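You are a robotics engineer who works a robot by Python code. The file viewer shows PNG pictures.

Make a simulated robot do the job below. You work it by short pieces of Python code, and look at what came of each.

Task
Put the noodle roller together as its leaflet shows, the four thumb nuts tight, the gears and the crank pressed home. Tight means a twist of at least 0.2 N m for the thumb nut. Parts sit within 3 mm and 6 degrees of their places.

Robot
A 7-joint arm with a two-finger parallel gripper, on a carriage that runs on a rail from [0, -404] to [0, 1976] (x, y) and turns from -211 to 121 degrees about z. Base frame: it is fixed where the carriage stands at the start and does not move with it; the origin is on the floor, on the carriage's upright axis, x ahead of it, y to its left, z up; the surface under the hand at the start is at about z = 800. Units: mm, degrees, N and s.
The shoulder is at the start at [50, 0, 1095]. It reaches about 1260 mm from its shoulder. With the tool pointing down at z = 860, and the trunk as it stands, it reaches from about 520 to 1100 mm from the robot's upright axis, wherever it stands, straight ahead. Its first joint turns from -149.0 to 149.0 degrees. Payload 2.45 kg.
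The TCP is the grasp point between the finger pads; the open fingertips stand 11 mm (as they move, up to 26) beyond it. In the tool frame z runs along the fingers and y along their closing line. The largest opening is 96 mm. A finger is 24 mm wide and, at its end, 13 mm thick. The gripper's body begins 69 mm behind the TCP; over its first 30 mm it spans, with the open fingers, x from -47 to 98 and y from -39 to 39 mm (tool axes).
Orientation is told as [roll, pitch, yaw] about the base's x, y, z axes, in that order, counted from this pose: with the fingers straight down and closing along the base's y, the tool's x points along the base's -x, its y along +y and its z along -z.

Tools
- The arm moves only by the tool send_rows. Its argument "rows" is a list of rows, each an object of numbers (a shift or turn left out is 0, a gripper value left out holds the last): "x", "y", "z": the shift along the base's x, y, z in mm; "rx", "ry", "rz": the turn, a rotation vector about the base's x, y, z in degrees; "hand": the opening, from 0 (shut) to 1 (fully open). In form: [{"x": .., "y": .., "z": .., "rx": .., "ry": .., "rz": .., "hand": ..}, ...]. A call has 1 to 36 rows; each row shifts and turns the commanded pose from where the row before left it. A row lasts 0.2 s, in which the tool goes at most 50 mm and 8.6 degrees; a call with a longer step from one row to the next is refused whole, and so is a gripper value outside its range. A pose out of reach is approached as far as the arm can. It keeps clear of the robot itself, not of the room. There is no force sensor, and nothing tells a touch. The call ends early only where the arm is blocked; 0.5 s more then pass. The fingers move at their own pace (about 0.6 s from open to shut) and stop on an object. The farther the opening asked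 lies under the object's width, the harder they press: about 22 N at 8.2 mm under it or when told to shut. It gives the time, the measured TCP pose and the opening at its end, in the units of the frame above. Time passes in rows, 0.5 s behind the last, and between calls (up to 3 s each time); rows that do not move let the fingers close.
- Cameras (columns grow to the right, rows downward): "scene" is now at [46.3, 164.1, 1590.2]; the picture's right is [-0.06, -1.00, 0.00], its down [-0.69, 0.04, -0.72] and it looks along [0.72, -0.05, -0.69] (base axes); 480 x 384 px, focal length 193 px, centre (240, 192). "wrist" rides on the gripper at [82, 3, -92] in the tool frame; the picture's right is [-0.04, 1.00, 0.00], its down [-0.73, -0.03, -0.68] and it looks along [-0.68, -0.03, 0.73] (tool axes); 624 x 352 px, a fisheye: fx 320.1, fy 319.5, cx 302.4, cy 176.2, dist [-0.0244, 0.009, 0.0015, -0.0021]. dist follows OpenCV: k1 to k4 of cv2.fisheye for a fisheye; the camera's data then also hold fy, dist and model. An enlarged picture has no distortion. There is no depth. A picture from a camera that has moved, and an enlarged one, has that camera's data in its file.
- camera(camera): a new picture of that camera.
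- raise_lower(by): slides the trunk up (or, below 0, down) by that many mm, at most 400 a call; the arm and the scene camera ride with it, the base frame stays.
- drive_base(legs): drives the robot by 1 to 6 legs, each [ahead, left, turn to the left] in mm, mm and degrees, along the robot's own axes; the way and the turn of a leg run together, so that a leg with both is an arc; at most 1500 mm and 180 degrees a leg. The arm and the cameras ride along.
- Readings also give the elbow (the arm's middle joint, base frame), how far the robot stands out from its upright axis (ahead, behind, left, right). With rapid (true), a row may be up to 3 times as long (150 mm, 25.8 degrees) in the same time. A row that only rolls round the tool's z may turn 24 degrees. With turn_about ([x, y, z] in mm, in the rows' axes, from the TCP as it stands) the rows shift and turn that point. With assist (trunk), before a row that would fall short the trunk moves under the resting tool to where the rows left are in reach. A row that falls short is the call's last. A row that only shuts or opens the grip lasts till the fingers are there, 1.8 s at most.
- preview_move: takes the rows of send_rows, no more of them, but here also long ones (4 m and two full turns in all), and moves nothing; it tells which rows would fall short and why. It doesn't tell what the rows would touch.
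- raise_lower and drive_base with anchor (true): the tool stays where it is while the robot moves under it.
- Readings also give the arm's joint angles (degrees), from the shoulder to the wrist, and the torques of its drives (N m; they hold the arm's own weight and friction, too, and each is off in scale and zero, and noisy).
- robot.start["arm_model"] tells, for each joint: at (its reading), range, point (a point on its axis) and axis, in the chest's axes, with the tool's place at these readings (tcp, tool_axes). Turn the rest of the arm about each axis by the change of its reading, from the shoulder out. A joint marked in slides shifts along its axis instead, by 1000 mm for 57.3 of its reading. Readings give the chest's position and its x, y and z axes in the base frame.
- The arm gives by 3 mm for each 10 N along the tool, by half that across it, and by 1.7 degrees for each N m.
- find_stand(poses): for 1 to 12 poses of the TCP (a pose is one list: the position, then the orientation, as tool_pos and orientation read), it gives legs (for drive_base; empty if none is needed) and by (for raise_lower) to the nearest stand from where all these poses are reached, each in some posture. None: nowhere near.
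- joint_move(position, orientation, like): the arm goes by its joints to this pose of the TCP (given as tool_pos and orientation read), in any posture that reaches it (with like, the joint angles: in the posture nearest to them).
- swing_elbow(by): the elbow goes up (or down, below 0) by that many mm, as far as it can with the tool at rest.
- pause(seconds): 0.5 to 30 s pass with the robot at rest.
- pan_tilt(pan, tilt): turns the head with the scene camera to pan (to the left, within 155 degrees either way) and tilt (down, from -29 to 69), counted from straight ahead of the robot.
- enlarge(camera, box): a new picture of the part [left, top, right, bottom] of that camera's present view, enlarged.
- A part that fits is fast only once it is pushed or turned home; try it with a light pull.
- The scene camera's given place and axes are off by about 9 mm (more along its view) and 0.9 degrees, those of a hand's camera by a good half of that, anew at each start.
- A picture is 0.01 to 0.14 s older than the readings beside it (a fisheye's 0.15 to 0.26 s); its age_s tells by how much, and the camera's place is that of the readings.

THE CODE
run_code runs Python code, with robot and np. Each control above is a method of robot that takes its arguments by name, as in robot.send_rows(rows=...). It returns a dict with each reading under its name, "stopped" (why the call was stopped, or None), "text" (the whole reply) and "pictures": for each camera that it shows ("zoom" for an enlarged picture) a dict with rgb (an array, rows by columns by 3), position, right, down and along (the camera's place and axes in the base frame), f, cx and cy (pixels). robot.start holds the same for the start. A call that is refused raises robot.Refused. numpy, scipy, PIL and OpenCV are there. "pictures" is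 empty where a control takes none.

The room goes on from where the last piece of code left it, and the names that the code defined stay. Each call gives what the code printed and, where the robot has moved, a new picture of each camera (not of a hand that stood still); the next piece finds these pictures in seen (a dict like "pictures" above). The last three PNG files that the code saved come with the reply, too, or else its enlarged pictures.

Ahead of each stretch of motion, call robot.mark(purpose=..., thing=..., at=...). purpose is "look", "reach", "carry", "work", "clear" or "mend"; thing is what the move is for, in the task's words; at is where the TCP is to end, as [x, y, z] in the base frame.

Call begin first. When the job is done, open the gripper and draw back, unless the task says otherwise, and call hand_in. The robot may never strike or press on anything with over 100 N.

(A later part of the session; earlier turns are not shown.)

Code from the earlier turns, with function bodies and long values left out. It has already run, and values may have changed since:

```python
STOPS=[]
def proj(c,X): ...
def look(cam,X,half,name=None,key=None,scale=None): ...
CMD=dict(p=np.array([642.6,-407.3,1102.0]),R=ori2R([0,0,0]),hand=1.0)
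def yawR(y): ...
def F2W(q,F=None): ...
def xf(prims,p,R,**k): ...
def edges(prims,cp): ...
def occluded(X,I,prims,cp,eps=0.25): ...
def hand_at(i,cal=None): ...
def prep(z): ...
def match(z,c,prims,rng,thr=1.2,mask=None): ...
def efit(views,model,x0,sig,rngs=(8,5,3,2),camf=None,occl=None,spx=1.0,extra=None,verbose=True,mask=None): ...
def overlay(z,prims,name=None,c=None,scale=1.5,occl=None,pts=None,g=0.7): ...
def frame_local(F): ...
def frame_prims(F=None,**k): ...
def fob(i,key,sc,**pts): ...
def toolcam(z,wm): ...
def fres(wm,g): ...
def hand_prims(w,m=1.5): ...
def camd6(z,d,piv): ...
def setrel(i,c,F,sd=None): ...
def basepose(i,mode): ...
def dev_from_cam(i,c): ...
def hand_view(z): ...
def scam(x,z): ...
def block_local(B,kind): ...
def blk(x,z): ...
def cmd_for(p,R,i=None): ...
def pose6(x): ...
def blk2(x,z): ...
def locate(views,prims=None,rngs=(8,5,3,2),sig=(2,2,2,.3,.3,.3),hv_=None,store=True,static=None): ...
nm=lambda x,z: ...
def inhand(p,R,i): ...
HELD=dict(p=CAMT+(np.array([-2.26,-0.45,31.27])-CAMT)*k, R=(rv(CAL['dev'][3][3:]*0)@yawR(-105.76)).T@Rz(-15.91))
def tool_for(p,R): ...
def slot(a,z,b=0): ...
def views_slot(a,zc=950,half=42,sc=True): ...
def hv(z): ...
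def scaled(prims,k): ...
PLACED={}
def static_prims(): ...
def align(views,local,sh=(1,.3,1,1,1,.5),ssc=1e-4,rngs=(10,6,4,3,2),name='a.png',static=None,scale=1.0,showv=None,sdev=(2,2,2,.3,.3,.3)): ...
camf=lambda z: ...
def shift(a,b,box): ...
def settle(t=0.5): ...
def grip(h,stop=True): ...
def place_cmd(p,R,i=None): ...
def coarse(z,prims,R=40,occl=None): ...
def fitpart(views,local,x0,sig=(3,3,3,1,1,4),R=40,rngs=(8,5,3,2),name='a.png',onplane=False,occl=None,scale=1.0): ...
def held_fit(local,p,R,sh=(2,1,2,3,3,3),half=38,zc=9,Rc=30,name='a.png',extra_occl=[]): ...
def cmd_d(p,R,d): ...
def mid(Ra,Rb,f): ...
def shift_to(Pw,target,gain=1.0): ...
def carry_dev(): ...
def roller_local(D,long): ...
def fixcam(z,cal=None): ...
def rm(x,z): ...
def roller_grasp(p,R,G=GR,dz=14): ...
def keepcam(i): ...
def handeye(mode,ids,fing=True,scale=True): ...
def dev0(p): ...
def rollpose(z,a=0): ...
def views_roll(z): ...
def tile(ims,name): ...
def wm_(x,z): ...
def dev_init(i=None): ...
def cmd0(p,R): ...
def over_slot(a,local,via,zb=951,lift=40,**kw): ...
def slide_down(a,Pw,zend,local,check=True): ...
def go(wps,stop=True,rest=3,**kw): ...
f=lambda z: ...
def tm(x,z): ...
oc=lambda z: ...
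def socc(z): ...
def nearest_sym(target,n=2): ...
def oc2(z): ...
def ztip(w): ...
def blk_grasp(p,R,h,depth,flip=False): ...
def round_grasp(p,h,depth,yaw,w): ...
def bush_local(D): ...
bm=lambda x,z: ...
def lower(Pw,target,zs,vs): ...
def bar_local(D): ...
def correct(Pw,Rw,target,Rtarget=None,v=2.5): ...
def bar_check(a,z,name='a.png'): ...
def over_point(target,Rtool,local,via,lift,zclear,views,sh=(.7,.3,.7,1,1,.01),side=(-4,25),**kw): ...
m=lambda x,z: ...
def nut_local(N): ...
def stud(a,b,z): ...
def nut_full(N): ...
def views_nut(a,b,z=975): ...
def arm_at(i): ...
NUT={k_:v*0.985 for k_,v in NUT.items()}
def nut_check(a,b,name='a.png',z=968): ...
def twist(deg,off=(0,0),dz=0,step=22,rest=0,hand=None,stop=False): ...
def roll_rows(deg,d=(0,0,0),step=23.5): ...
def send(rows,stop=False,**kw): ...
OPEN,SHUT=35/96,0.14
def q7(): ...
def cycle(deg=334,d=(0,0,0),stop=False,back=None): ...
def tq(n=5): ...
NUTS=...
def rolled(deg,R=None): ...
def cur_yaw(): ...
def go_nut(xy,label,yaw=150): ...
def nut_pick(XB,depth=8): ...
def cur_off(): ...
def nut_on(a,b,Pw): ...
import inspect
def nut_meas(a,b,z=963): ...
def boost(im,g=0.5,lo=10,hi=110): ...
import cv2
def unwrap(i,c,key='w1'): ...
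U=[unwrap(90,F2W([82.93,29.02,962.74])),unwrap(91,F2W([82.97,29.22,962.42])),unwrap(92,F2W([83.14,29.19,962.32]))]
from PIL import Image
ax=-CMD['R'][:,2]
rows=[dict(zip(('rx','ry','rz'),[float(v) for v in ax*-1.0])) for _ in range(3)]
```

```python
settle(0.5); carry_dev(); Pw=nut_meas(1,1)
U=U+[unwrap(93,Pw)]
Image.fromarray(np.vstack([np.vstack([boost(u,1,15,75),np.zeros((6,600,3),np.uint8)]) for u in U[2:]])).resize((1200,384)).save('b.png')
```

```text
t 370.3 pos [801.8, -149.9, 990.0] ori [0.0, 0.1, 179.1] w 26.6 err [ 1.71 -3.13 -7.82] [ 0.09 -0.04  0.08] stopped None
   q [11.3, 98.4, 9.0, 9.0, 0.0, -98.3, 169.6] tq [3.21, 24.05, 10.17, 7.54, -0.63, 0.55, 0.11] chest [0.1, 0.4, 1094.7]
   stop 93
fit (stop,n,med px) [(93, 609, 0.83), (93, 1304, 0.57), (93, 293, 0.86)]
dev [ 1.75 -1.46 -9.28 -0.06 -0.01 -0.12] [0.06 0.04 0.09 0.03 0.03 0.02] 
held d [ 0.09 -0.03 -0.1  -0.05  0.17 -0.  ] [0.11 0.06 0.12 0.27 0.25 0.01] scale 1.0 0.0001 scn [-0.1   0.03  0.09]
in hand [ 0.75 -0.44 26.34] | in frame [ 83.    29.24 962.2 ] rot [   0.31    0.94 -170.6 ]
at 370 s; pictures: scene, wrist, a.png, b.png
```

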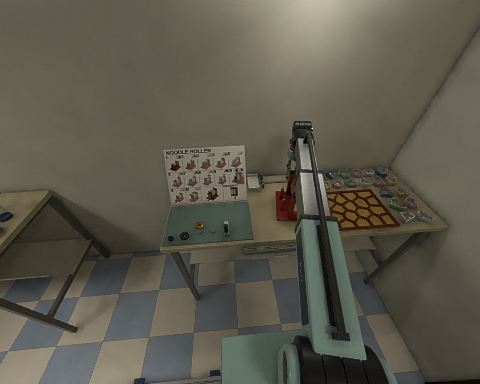

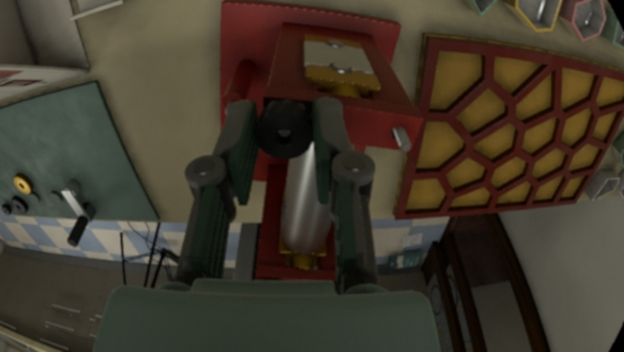

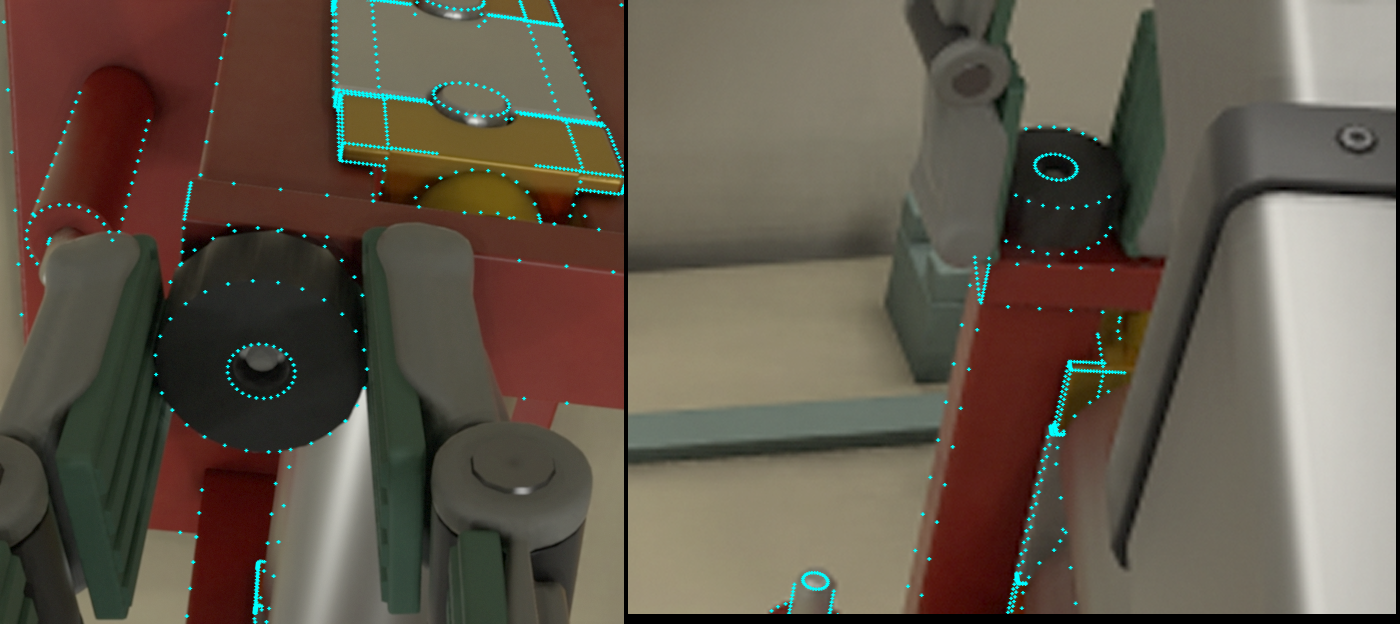

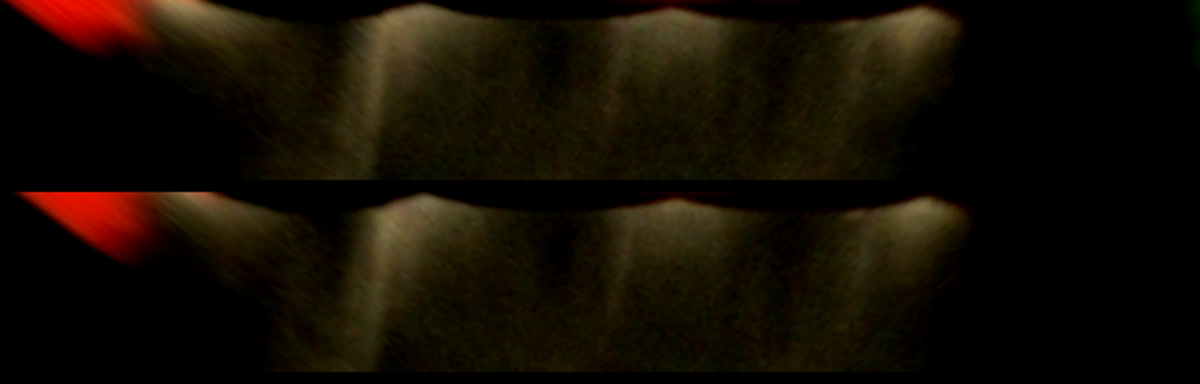

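```python
PLACED['nutFL']=xf(nut_full(NUT),stud(1,1,962.4),np.eye(3))
for p_ in PLACED['nutFL']: p_['use']=False
robot.mark(purpose='clear',thing='thumb nut 3',at=[float(v) for v in CMD['p']+[0,0,24]])
grip(38/96,stop=False)
OFF=np.r_[0.6,-2.3,-3.5,0,0,0]
XB=go_nut(NUTS['B'],'thumb nut 4',yaw=152)
g1=look('wrist',[570,402,812],34,None,'gearK'); g2=look('wrist',[627,338,812],34,None,'gearB')
```

```text
t 371.6 pos [800.9, -149.9, 992.6] ori [0.0, 0.1, 179.1] w 38.6 err [ 0.81 -3.13 -5.22] [ 0.09 -0.04  0.08] stopped None
   q [11.3, 98.4, 9.0, 9.0, 0.0, -98.4, 169.6] tq [1.61, 21.69, 6.23, 5.42, 0.1, 0.09, 0.09] chest [-0.1, 0.2, 1094.7]
refused 24 row 1 steps farther than a row can; nothing moved
t 378.5 pos [565.6, 460.3, 868.7] ori [0.0, 0.3, 151.6] w 40.4 err [ 1.11 -4.53 -7.48] [-0.05 -0.2  -0.32] stopped None
   q [-41.8, 89.2, 6.6, 6.6, -0.3, -89.1, -109.9] tq [0.83, 20.06, 1.36, 1.64, 0.12, 0.07, -0.11] chest [-0.1, 0.2, 1094.7]
   stop 94 cam in tool [ 81.16   2.65 -93.08] [-0.6776, -0.0249, 0.735]
fit (stop,n,med px) [(94, 53, 0.11)]
part [565.36 465.67 807.2    0.     0.     0.  ] +- [0.14 0.1  0.28 0.01 0.01 0.01]
out of view gearB 467.00257855167547 -103.33744916683662
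at 379 s; pictures: scene, wrist, a.png
```

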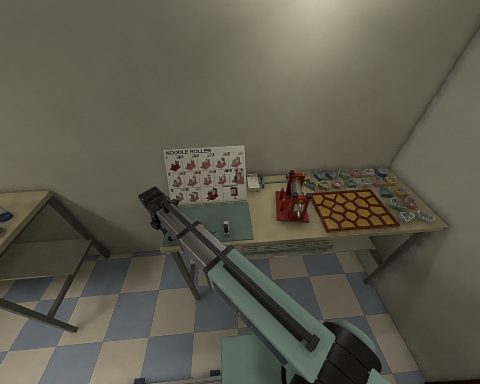

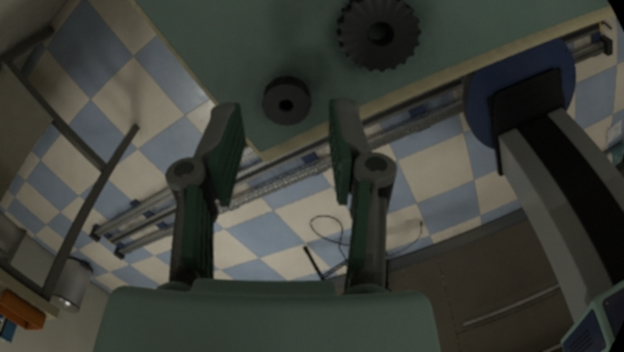

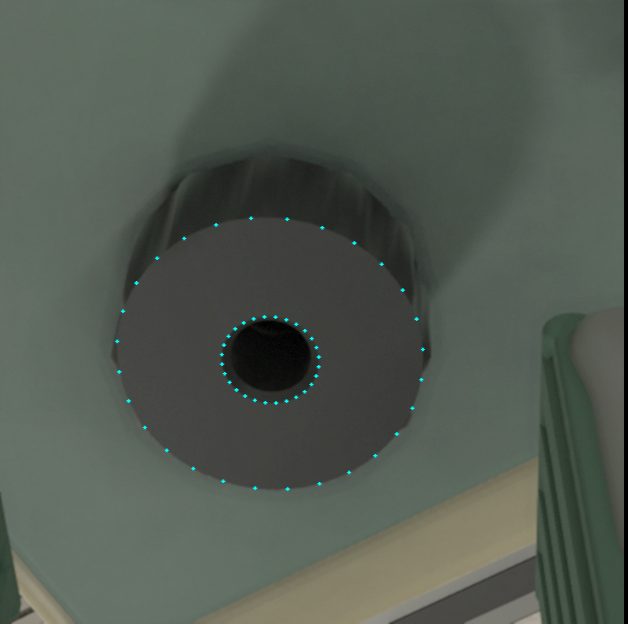

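```python
g3=look('scene',F2W([0,10,900]),140,None,'frame'); g4=look('scene',[920,40,820],90,None,'tray')
nut_pick(XB)
g6=look('wrist',[570,402,812],34,None,'gearK')
print(cur_off())
OFF=np.r_[1.3,-2.7,cur_off()[2]-1.8,0,0,-0.2]
robot.mark(purpose='carry',thing='thumb nut 4',at=[float(v) for v in stud(1,-1,964.6+29)])
Pw,Rw,k=over_point(stud(1,-1,981),yawR(152.5),nut_full(NUT),[(600,390,-40,0.2),(710,80,6,0.6)],55,998,lambda:views_nut(1,-1),sh=(.3,.3,.3,.3,.3,.01),side=(-10,20))
print(Pw-stud(1,-1,971.2))
```

```text
[561.83 467.46 844.88]
t 379.8 pos [562.4, 463.9, 838.0] ori [0.0, 0.3, 151.6] w 40.4 err [ 0.57 -3.56 -6.88] [-0.05 -0.2  -0.32] stopped None
   q [-42.3, 86.7, 6.7, 6.7, -0.3, -86.6, -109.4] tq [1.46, 18.51, -1.1, -0.73, 0.04, 0.18, -0.02] chest [-0.1, 0.2, 1094.7]
t 380.7 pos [562.3, 464.3, 838.2] ori [0.0, 0.3, 151.6] w 27.0 err [ 0.47 -3.16 -6.68] [-0.05 -0.2  -0.32] stopped None
   q [-42.3, 86.6, 6.7, 6.7, -0.3, -86.5, -109.4] tq [2.3, 19.93, -0.29, -0.74, 0.03, 0.03, -0.18] chest [-0.1, 0.2, 1094.7]
   stop 95
fit (stop,n,med px) [(95, 54, 0.59)]
in hand [ 2.49 -0.29 28.79] turn [ 0.24 -0.02 -0.  ] +- [0.26 0.07 0.33 0.28 0.26 0.01]
[ 0.44 -2.72 -6.93 -0.07 -0.18 -0.26]
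t 386.2 pos [787.6, -206.6, 1014.5] ori [-0.1, 0.0, 152.8] w 27.0 err [-0.1  -3.94 -5.97] [ 0.18  0.01 -0.12] stopped None
   q [15.6, 100.1, 9.1, 9.1, 0.1, -100.0, -168.4] tq [1.65, 22.02, 9.98, 5.78, 0.29, 0.04, -0.09] chest [-0.1, 0.2, 1094.7]
   stop 96 cam in tool [ 83.04   2.59 -91.4 ] [-0.6779, -0.0277, 0.7347]
fit (stop,n,med px) [(96, 482, 0.87), (96, 1082, 0.76), (96, 500, 0.78)]
dev [ 0.52 -3.05 -8.23  0.26 -0.06 -0.34] [0.06 0.06 0.13 0.04 0.03 0.03] 
held d [ 0.1   0.   -0.13  0.17  0.08  0.  ] [0.1  0.06 0.13 0.28 0.26 0.01] scale 1.0 0.0001 scn [-0.12  0.07  0.1 ]
in hand [ 2.58 -0.28 28.66] | in frame [ 81.95 -30.64 983.58] rot [ -0.37   0.1  163.08]
[-0.74 -1.38 12.38]
at 386 s; pictures: scene, wrist, b.png, a.png
```

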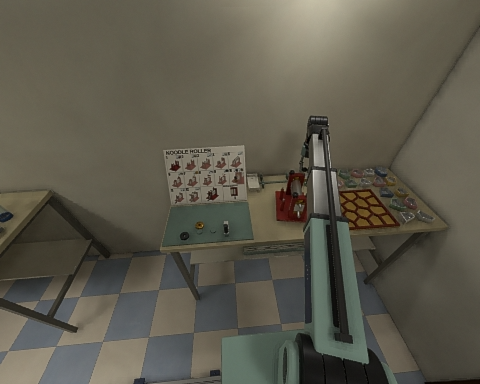

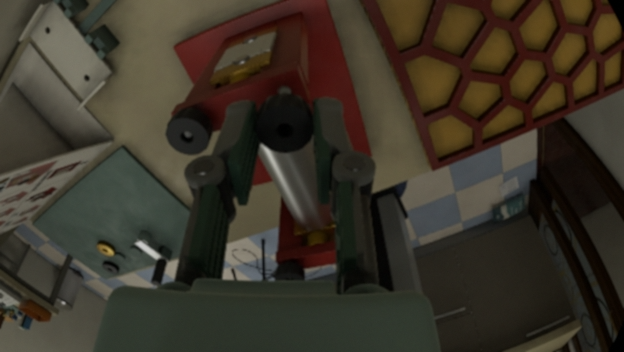

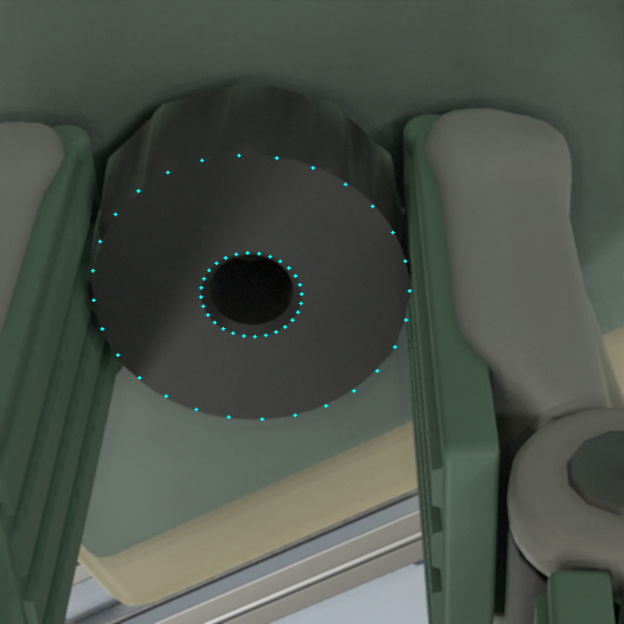

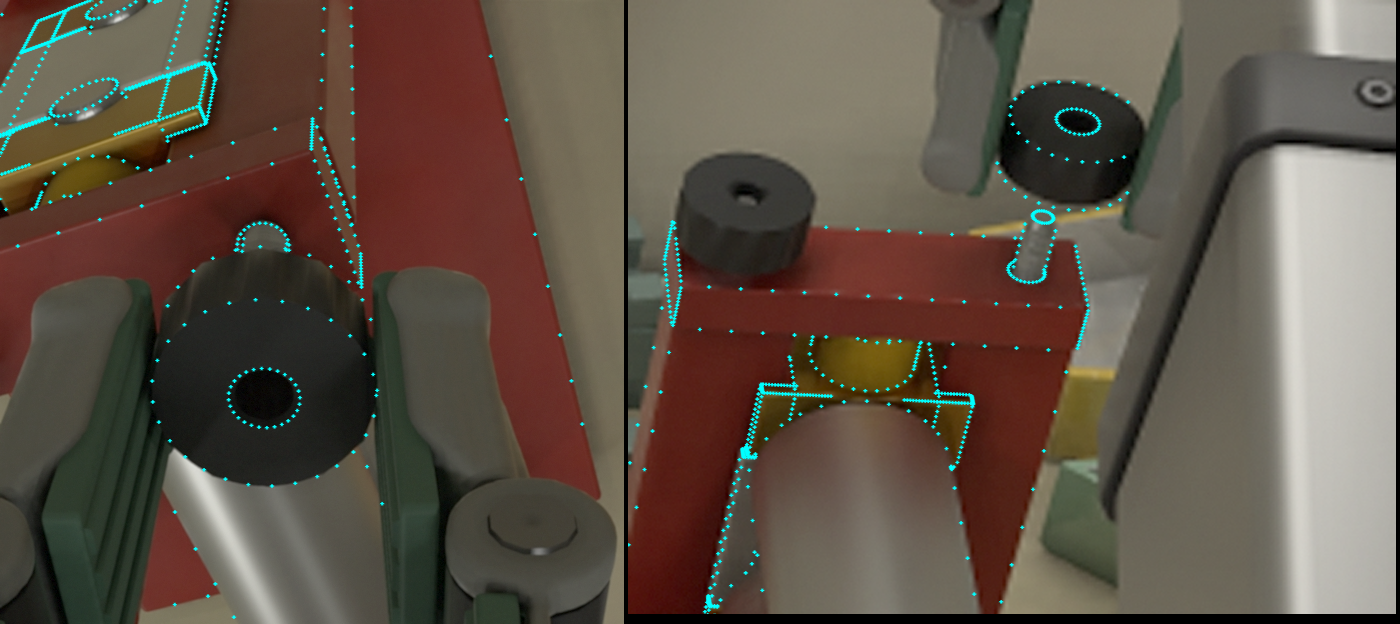

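```python
go([(shift_to(Pw,stud(1,-1,980)),CMD['R'],None,2.5),(shift_to(Pw,stud(1,-1,976.8)),CMD['R'],None,2)]); carry_dev()
Pw=nut_check(1,-1,z=973); e=Pw[:2]-stud(1,-1,0)[:2]; print(e)
if np.linalg.norm(e)<1.0:
    lower(Pw,Pw[:2]-0.7*e,[974.5,971,967,964.6],[1.2,1.5,2.5,1.5]); Pw=nut_check(1,-1,z=966)
```

```text
t 388.3 pos [788.5, -204.5, 1006.6] ori [-0.1, 0.0, 152.8] w 27.0 err [ 0.06 -3.22 -7.09] [ 0.18  0.01 -0.12] stopped None
   q [15.6, 99.5, 9.1, 9.1, 0.1, -99.5, -168.3] tq [1.65, 21.76, 8.69, 5.76, 0.12, -0.04, 0.0] chest [-0.1, 0.2, 1094.7]
   stop 97 cam in tool [ 83.13   2.76 -92.4 ] [-0.6779, -0.0289, 0.7346]
fit (stop,n,med px) [(97, 485, 0.8), (97, 1052, 0.71), (97, 481, 0.94)]
dev [ 0.98 -2.9  -8.99  0.33 -0.08 -0.31] [0.06 0.06 0.11 0.03 0.03 0.03] 
held d [ 0.1  -0.04 -0.06  0.08  0.16  0.  ] [0.1  0.06 0.13 0.27 0.25 0.01] scale 1.0 0.0001 scn [-0.07  0.05  0.06]
in hand [ 2.69 -0.33 28.6 ] | in frame [ 82.97 -28.87 976.09] rot [ -0.53   0.25 163.11]
nut - stud tip [0.54 0.28 4.86]
[0.58 0.18]
t 390.8 pos [789.8, -204.6, 995.7] ori [0.0, 0.1, 152.6] w 27.0 err [ 1.77 -3.2  -6.49] [ 0.04 -0.03 -0.32] stopped None
   q [15.5, 98.8, 9.1, 9.1, 0.1, -98.7, -168.3] tq [-0.91, 20.53, 6.54, 4.06, 0.64, -0.05, -0.04] chest [-0.3, 0.0, 1094.7]
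   stop 98 cam in tool [ 80.65   4.69 -92.26] [-0.6779, -0.0279, 0.7346]
fit (stop,n,med px) [(98, 540, 0.98), (98, 1051, 0.65), (98, 484, 1.01)]
dev [ 1.   -3.26 -8.07  0.27 -0.09 -0.33] [0.05 0.05 0.11 0.03 0.03 0.03] 
held d [ 0.03 -0.2  -0.35 -0.08  0.22  0.  ] [0.1  0.06 0.12 0.27 0.25 0.01] scale 1.0 0.0001 scn [-0.09  0.05  0.06]
in hand [ 2.72 -0.53 28.25] | in frame [ 82.78 -29.26 965.88] rot [ -0.4    0.51 163.09]
nut - stud tip [ 0.35 -0.11 -5.36]
at 391 s; pictures: scene, wrist, a.png
```

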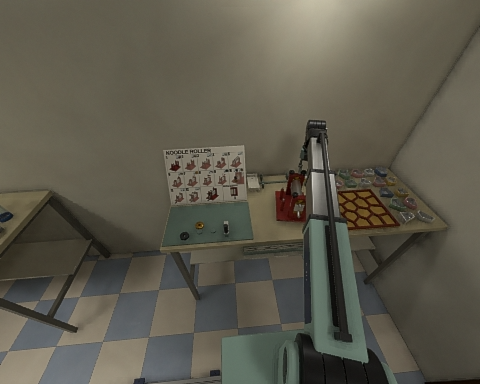

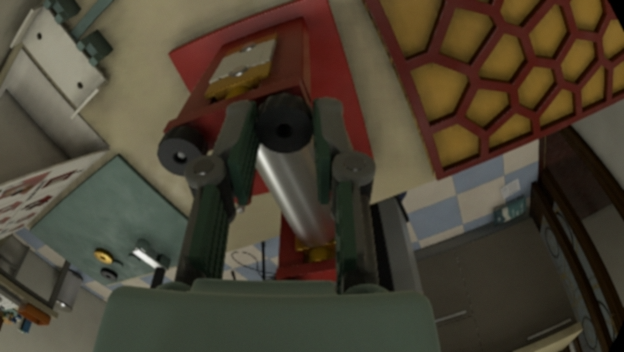

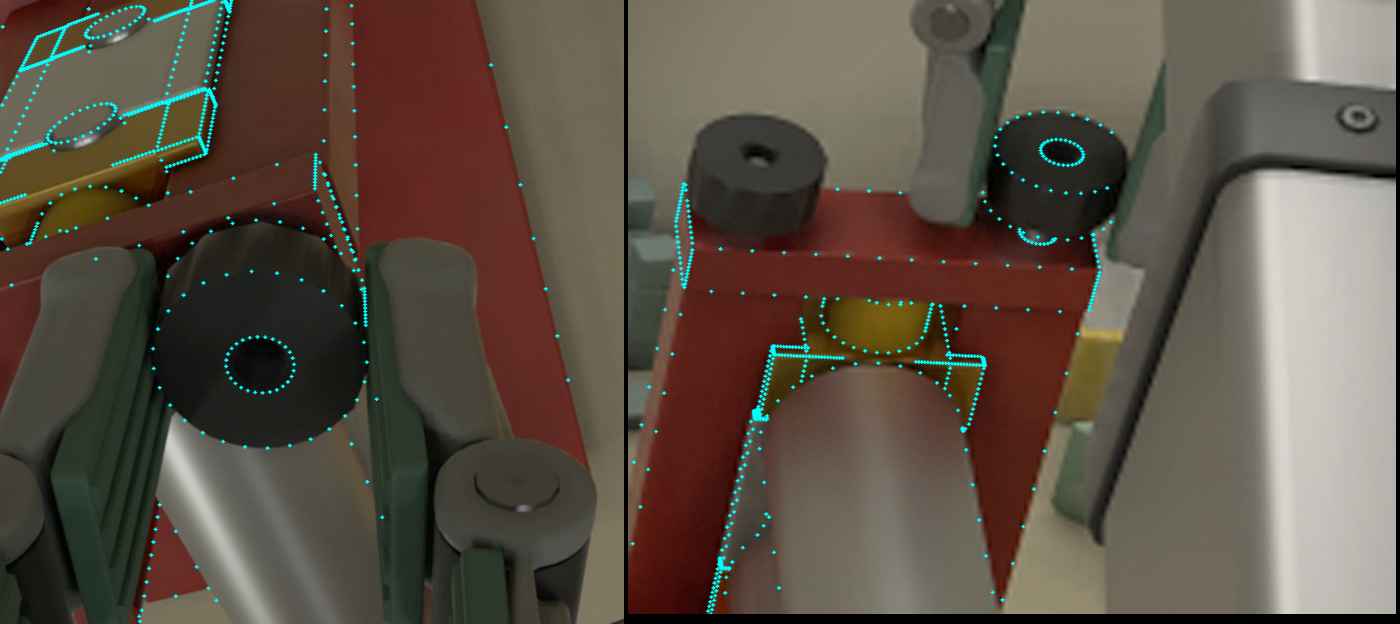

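```python
robot.mark(purpose='work',thing='thumb nut 4',at=[float(v) for v in CMD['p']+[2,-1,-4]])
twist(-335,off=(2.2,-0.1),dz=-0.3,step=21,rest=0,stop=False)
d=CMD['R']@np.array([1.9,0,0])+[0,0,1.3]; print(d)
cycle(d=d); cycle(d=(0,0,0.9)); cycle(d=(0,0,0.9),stop=True)
carry_dev(); HELD['p']=np.array([0.5,-0.5,28.0])
Pw=nut_meas(1,-1)
```

```text
t 394.8 pos [789.3, -206.0, 996.4] ori [0.2, -0.1, 177.6] w 26.6 err [ 1.47 -3.66 -5.49] [-0.11  0.17 -0.32] stopped None
   q [15.5, 98.7, 9.1, 9.1, -0.2, -98.8, 166.7] tq [-1.2, 21.07, 9.9, 6.67, 0.67, 0.33, -0.03] chest [-0.3, 0.0, 1094.7]
[ 1.9  -0.07  1.3 ]
t 403.3 pos [791.0, -206.5, 994.9] ori [-0.1, 0.0, 177.2] w 26.2 err [ 1.27 -4.09 -7.37] [ 0.19  0.06 -0.42] stopped None
   q [15.5, 98.7, 9.1, 9.1, 0.0, -98.6, 167.3] tq [-0.44, 20.75, 4.23, 1.74, 0.75, -0.59, 0.17] chest [0.1, -0.1, 1094.7]
t 412.0 pos [790.5, -206.6, 995.9] ori [0.2, 0.0, 177.7] w 26.9 err [ 0.77 -4.19 -6.34] [-0.11  0.07 -0.22] stopped None
   q [15.5, 98.7, 9.1, 9.1, -0.2, -98.6, 166.7] tq [-1.06, 21.89, 9.64, 7.81, 0.6, 0.23, -0.07] chest [-0.3, 0.0, 1094.7]
t 420.4 pos [790.5, -205.8, 995.8] ori [0.1, -0.2, 177.2] w 26.9 err [ 0.77 -3.39 -6.41] [-0.    0.26 -0.42] stopped None
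   q [15.5, 98.7, 9.1, 9.1, -0.2, -98.8, 167.2] tq [0.64, 20.5, 9.67, 7.11, 0.44, 0.33, 0.03] chest [-0.4, 0.2, 1094.7]
   stop 99
fit (stop,n,med px) [(99, 413, 0.77), (99, 1148, 0.57), (99, 467, 0.89)]
dev [ 0.98 -3.42 -7.57 -0.12  0.18  0.35] [0.06 0.05 0.13 0.04 0.03 0.02] 
held d [ 3.54  0.4   0.04 -0.    0.2   0.  ] [0.15 0.07 0.18 0.29 0.28 0.01] scale 1.0 0.0001 scn [-0.02 -0.03 -0.  ]
in hand [ 4.04 -0.1  28.04] | in frame [ 85.77 -29.33 966.59] rot [   0.05    0.54 -171.52]
at 420 s; pictures: scene, wrist, a.png
```

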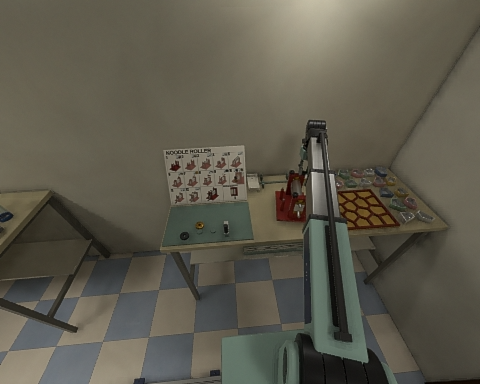

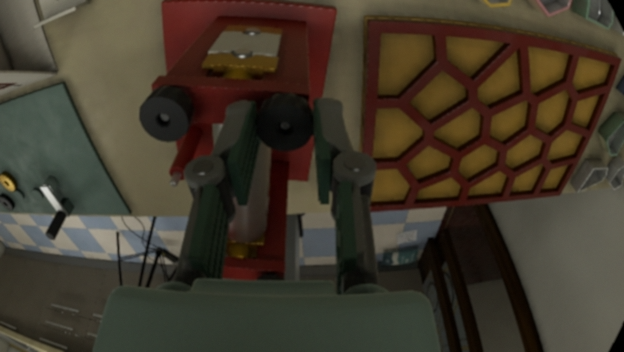

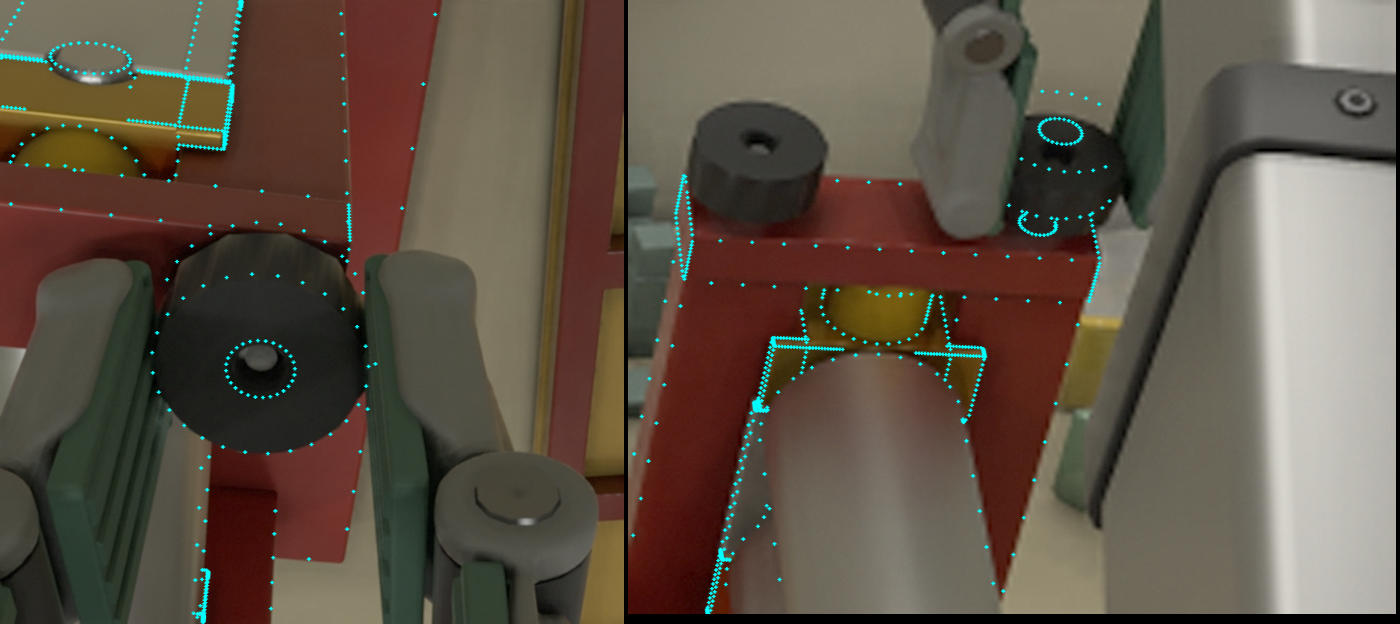

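```python
HELD['p']=np.array([1.0,-0.4,32.0]); Pw=nut_meas(1,-1)
```

```text
fit (stop,n,med px) [(99, 425, 0.67), (99, 1153, 0.55), (99, 461, 0.94)]
dev [ 0.98 -3.43 -7.57 -0.11  0.19  0.36] [0.06 0.05 0.13 0.04 0.03 0.02] 
held d [ 0.21 -0.12 -0.32 -0.02  0.16  0.  ] [0.11 0.06 0.14 0.27 0.25 0.01] scale 1.0 0.0001 scn [-0.03 -0.03  0.  ]
in hand [ 1.21 -0.52 31.68] | in frame [ 82.91 -29.36 962.96] rot [   0.06    0.7  -171.52]
at 420 s; pictures: a.png
```

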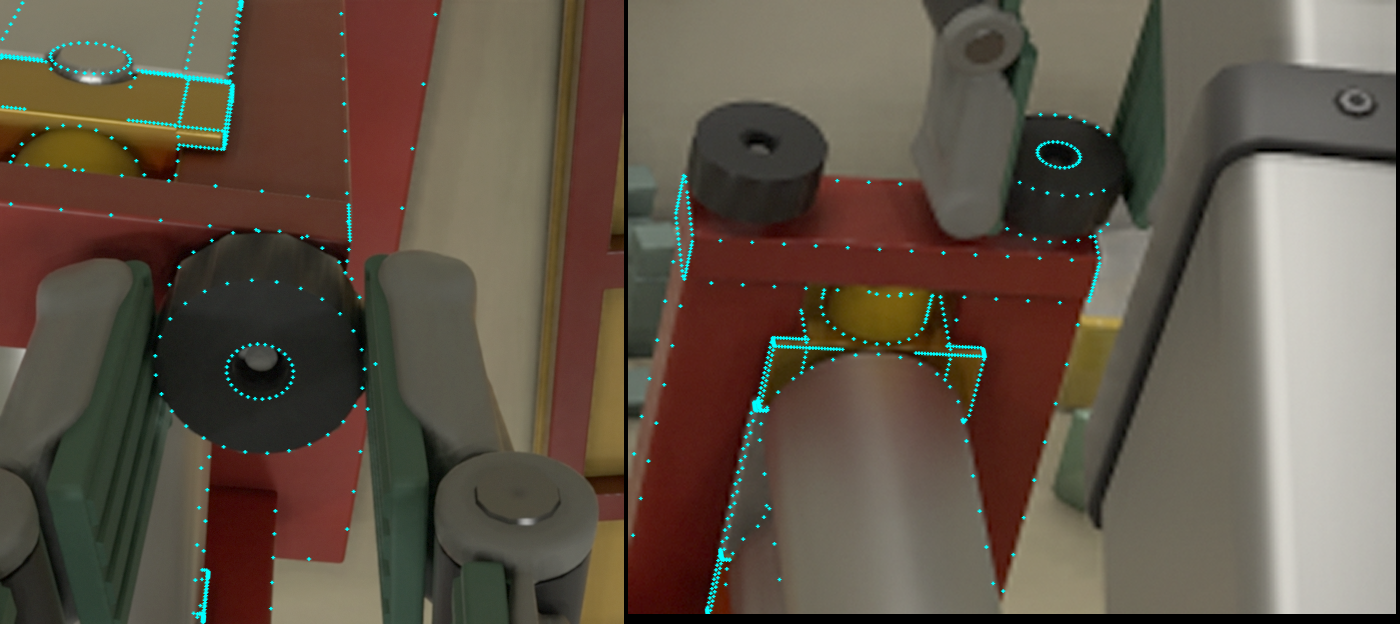

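```python
def last_stroke(deg,d=(0,0,0),dz=-0.4):
    ax=-CMD['R'][:,2]
    rows=[dict(hand=OPEN)]+roll_rows(deg,d)+[dict(hand=SHUT)]+roll_rows(-(deg-2),(0,0,dz))+[dict(zip(('rx','ry','rz'),[float(v) for v in ax*-1.0])) for _ in range(2)]
    print(len(rows)); r=send(rows)
    for i in range(2):
        r=robot.pause(seconds=0.5); print(r['joint angles'][6],r['joint torques'][6],r['gripper_width'])
last_stroke(328,d=(0.4,0,-2.5),dz=-0.6)
settle(0.5); carry_dev(); HELD['p']=np.array([0.8,-0.4,29.0]); Pw=nut_meas(1,-1)
```

```text
34
t 428.8 pos [791.2, -207.2, 992.5] ori [0.3, 0.1, 177.7] w 26.9 err [ 1.07 -4.79 -6.61] [-0.21 -0.03  0.08] stopped None
   q [15.5, 98.5, 9.1, 9.1, -0.3, -98.2, 166.8] tq [-1.08, 22.74, 7.73, 3.58, 0.59, -0.17, 0.05] chest [-0.1, 0.0, 1094.7]
166.9 0.16 26.9
167.0 -0.17 26.9
t 430.3 pos [791.3, -207.2, 992.5] ori [0.3, 0.2, 177.6] w 26.9 err [ 1.17 -4.79 -6.61] [-0.22 -0.13 -0.02] stopped None
   q [15.5, 98.5, 9.1, 9.1, -0.3, -98.2, 167.0] tq [-0.48, 22.15, 7.81, 4.56, 0.94, -0.12, -0.17] chest [-0.2, 0.0, 1094.7]
   stop 100
fit (stop,n,med px) [(100, 416, 0.66), (100, 1149, 0.6), (100, 443, 0.92)]
dev [ 0.83 -3.34 -8.05 -0.35 -0.1  -0.35] [0.06 0.05 0.13 0.04 0.03 0.02] 
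held d [ 0.26 -0.06 -0.86  0.03  0.06  0.  ] [0.12 0.06 0.14 0.27 0.25 0.01] scale 1.0 0.0001 scn [-0.06 -0.03  0.01]
in hand [ 1.06 -0.46 28.14] | in frame [ 83.17 -29.39 962.92] rot [   0.25    1.05 -172.22]
at 430 s; pictures: scene, wrist, a.png
```

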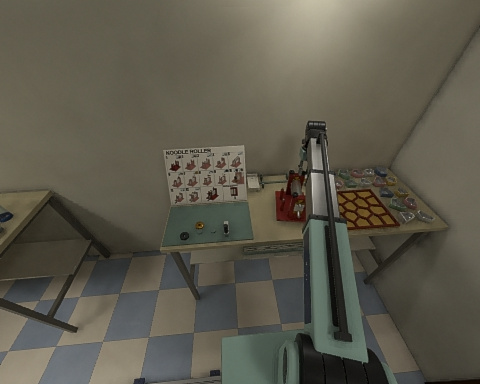

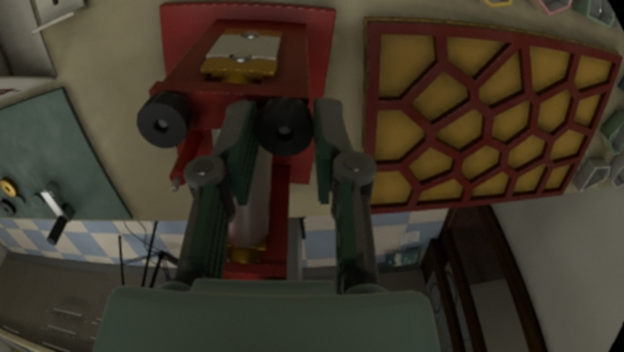

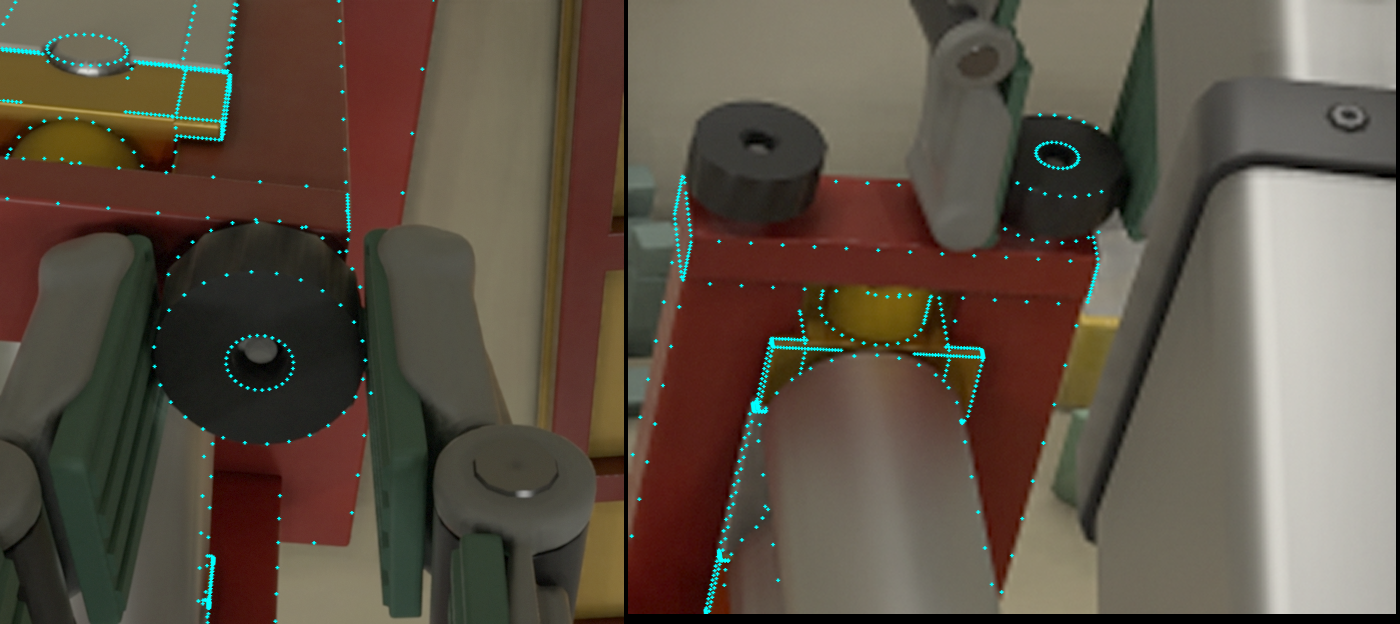

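```python
ax=-CMD['R'][:,2]
rows=[dict(zip(('rx','ry','rz'),[float(v) for v in ax*-1.0])) for _ in range(3)]
r=send(rows)
for i in range(3):
    r=robot.pause(seconds=0.5); print(r['joint angles'][6],r['joint torques'][6],r['gripper_width'])
settle(0.5); carry_dev(); Pw=nut_meas(1,-1)
U=[unwrap(99,F2W([82.91,-29.36,962.96])),unwrap(100,F2W([83.17,-29.39,962.92])),unwrap(101,Pw)]
Image.fromarray(np.vstack([np.vstack([boost(u,1,15,85),np.zeros((6,600,3),np.uint8)]) for u in U])).resize((1200,576)).save('b.png')
```

```text
t 431.3 pos [791.6, -207.2, 992.5] ori [0.4, 0.2, 175.1] w 26.9 err [ 1.47 -4.79 -6.61] [-0.33 -0.1   0.48] stopped None
   q [15.5, 98.5, 9.1, 9.1, -0.3, -98.2, 169.5] tq [-0.14, 21.8, 6.72, 4.1, 0.84, -0.25, 0.17] chest [-0.1, 0.0, 1094.7]
169.7 0.14 26.9
169.8 0.12 26.9
169.8 0.01 26.9
t 433.3 pos [791.6, -207.1, 992.5] ori [0.4, 0.3, 174.7] w 26.9 err [ 1.47 -4.69 -6.61] [-0.34 -0.2   0.08] stopped None
   q [15.4, 98.5, 9.1, 9.1, -0.4, -98.2, 169.8] tq [0.42, 22.18, 7.12, 4.53, 0.93, -0.36, -0.14] chest [-0.1, 0.0, 1094.7]
   stop 101
fit (stop,n,med px) [(101, 395, 0.71), (101, 1190, 0.57), (101, 460, 0.98)]
dev [ 0.92 -3.22 -8.45 -0.5  -0.19 -0.17] [0.06 0.05 0.13 0.04 0.03 0.02] 
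held d [-0.63  0.    0.29  0.1   0.03 -0.  ] [0.12 0.06 0.14 0.27 0.25 0.01] scale 1.0 0.0001 scn [ 0.   -0.01 -0.03]
in hand [ 0.43 -0.46 28.43] | in frame [ 82.7  -29.43 962.23] rot [   0.29    1.21 -175.05]
at 433 s; pictures: scene, wrist, a.png, b.png
```

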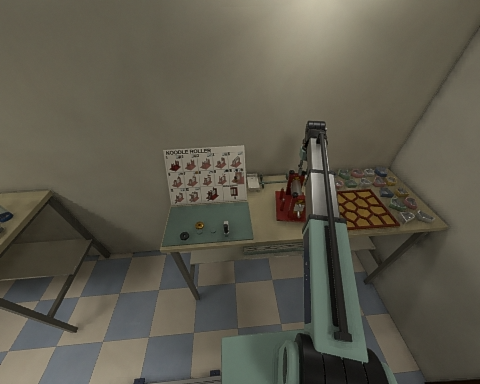

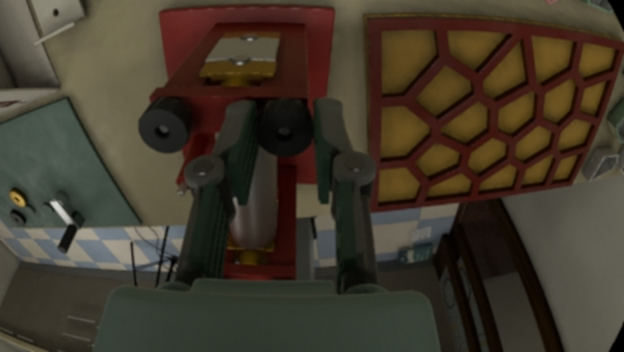

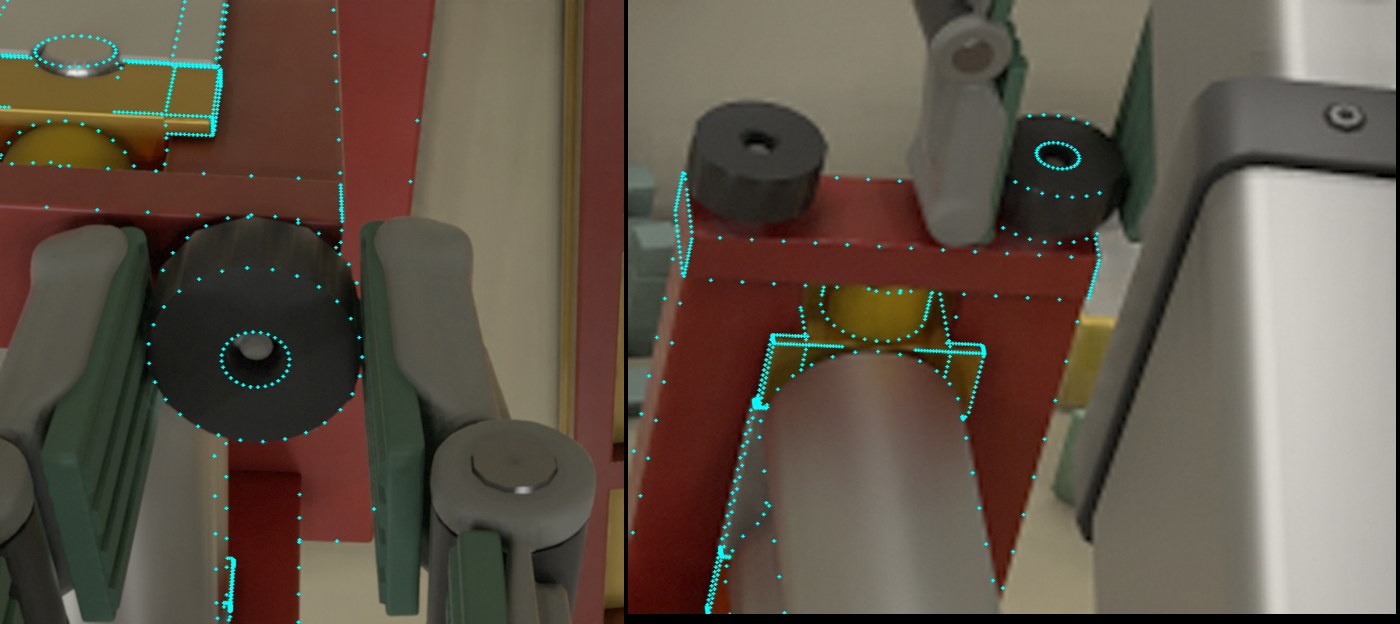

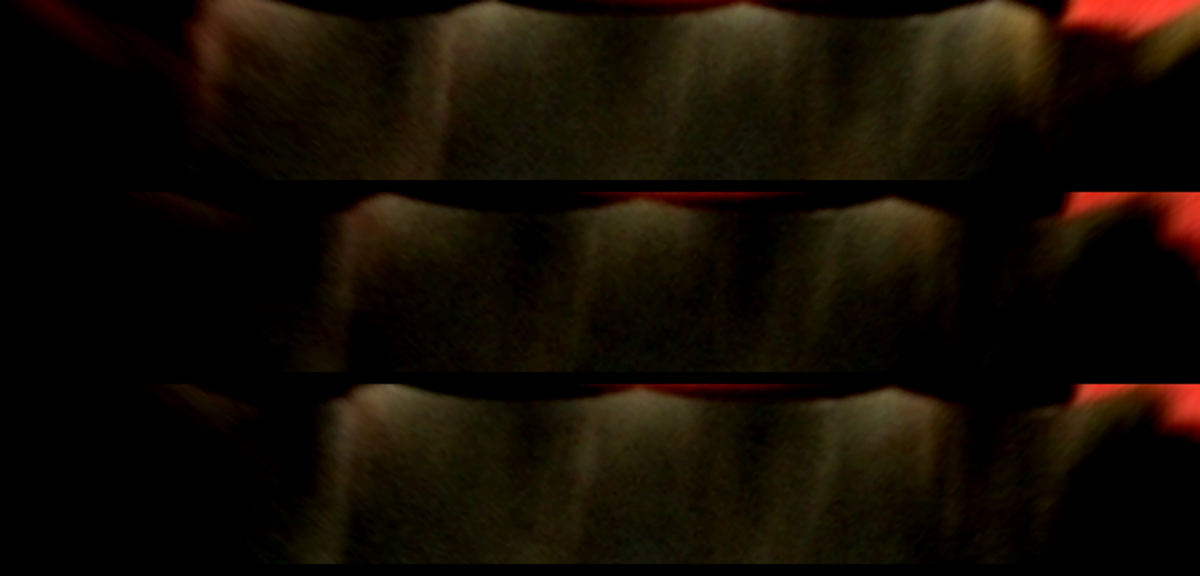

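```python
PLACED['nutFR']=xf(nut_full(NUT),stud(1,-1,962.4),np.eye(3))
for p_ in PLACED['nutFR']: p_['use']=False
for s in STOPS:
    ks=[k for k in s['pics'] if k and ('gear' in k or 'crank' in k or 'tray' in k or 'leaf' in k)]
    if ks: print(s['id'],ks)
tile([boost(STOPS[i]['pics']['gearK']['rgb'],0.7,0,110) for i in (87,94,95)],'a.png')
tile([STOPS[i]['pics']['gearB']['rgb'] for i in (26,61,86)],'b.png')
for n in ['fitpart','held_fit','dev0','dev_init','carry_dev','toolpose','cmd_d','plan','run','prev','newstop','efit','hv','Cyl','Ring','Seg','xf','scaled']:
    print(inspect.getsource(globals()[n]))
```

```text
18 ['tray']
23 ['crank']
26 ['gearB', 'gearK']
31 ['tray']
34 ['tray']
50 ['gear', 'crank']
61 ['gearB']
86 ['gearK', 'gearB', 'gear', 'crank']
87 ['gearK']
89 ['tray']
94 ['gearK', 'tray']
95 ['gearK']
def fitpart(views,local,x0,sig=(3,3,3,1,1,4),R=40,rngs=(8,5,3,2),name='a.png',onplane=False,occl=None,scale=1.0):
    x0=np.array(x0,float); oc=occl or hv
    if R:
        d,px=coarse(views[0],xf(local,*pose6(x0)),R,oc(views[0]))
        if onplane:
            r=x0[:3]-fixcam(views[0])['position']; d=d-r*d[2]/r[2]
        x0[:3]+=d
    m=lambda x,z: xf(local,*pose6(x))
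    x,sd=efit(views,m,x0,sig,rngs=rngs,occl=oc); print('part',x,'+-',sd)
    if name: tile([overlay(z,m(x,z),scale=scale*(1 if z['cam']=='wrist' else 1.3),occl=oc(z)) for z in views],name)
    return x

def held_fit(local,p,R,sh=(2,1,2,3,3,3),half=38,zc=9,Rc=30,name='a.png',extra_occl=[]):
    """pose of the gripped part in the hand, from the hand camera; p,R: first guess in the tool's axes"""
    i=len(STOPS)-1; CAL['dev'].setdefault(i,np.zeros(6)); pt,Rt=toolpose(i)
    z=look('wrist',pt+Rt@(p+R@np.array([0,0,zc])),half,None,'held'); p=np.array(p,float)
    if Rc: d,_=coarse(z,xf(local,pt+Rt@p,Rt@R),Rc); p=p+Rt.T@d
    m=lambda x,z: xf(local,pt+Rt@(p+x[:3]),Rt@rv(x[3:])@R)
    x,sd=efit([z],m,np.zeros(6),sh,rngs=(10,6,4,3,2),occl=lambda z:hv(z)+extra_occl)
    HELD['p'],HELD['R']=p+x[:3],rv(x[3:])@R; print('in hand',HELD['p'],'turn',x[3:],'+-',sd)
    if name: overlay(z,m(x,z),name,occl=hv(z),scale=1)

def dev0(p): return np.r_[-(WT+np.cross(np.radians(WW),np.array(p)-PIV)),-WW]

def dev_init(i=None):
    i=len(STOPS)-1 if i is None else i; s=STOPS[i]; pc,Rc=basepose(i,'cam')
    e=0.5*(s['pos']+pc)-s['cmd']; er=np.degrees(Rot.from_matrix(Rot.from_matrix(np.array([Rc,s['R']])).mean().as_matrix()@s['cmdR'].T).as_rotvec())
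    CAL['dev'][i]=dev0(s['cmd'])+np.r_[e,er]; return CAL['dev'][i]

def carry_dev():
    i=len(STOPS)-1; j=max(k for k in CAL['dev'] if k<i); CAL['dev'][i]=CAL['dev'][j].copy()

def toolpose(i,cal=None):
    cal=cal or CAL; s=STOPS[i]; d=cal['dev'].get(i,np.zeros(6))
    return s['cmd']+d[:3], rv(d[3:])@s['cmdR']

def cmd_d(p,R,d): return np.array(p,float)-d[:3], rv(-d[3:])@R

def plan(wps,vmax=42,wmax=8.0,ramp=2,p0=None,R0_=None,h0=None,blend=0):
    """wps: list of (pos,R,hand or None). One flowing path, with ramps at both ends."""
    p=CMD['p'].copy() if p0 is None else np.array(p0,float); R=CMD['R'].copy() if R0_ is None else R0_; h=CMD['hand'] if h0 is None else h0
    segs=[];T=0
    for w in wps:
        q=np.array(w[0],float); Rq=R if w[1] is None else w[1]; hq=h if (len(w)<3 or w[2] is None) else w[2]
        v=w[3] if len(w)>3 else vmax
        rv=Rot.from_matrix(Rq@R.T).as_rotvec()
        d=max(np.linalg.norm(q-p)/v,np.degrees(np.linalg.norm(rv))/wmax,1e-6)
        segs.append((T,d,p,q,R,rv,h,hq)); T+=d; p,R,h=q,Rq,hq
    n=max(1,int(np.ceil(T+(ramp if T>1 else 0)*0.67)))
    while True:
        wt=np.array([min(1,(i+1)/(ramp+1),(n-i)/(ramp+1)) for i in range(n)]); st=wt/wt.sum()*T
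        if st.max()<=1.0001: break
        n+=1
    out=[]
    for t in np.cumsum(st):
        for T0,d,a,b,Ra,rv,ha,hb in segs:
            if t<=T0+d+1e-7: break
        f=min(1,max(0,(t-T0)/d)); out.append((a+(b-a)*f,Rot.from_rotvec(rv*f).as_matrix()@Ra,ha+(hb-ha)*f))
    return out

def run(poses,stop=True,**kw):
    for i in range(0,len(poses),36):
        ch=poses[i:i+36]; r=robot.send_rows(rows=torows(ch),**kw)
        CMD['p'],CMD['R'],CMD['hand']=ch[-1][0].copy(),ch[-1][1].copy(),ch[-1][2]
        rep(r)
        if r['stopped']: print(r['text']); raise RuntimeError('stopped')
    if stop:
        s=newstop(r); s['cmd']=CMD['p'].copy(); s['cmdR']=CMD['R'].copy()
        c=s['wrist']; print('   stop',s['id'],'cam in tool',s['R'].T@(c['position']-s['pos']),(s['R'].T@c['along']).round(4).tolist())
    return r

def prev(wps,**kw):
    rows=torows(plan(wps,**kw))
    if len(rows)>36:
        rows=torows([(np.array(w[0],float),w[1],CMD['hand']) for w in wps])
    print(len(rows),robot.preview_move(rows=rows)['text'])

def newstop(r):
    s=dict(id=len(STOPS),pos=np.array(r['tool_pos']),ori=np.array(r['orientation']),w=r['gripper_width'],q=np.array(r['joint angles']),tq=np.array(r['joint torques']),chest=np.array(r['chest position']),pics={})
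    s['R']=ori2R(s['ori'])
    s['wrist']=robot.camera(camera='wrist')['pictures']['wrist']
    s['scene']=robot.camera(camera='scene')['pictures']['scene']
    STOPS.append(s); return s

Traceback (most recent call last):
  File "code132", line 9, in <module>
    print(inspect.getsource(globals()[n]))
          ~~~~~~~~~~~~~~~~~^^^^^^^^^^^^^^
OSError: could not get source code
at 433 s; pictures: a.png, b.png
```

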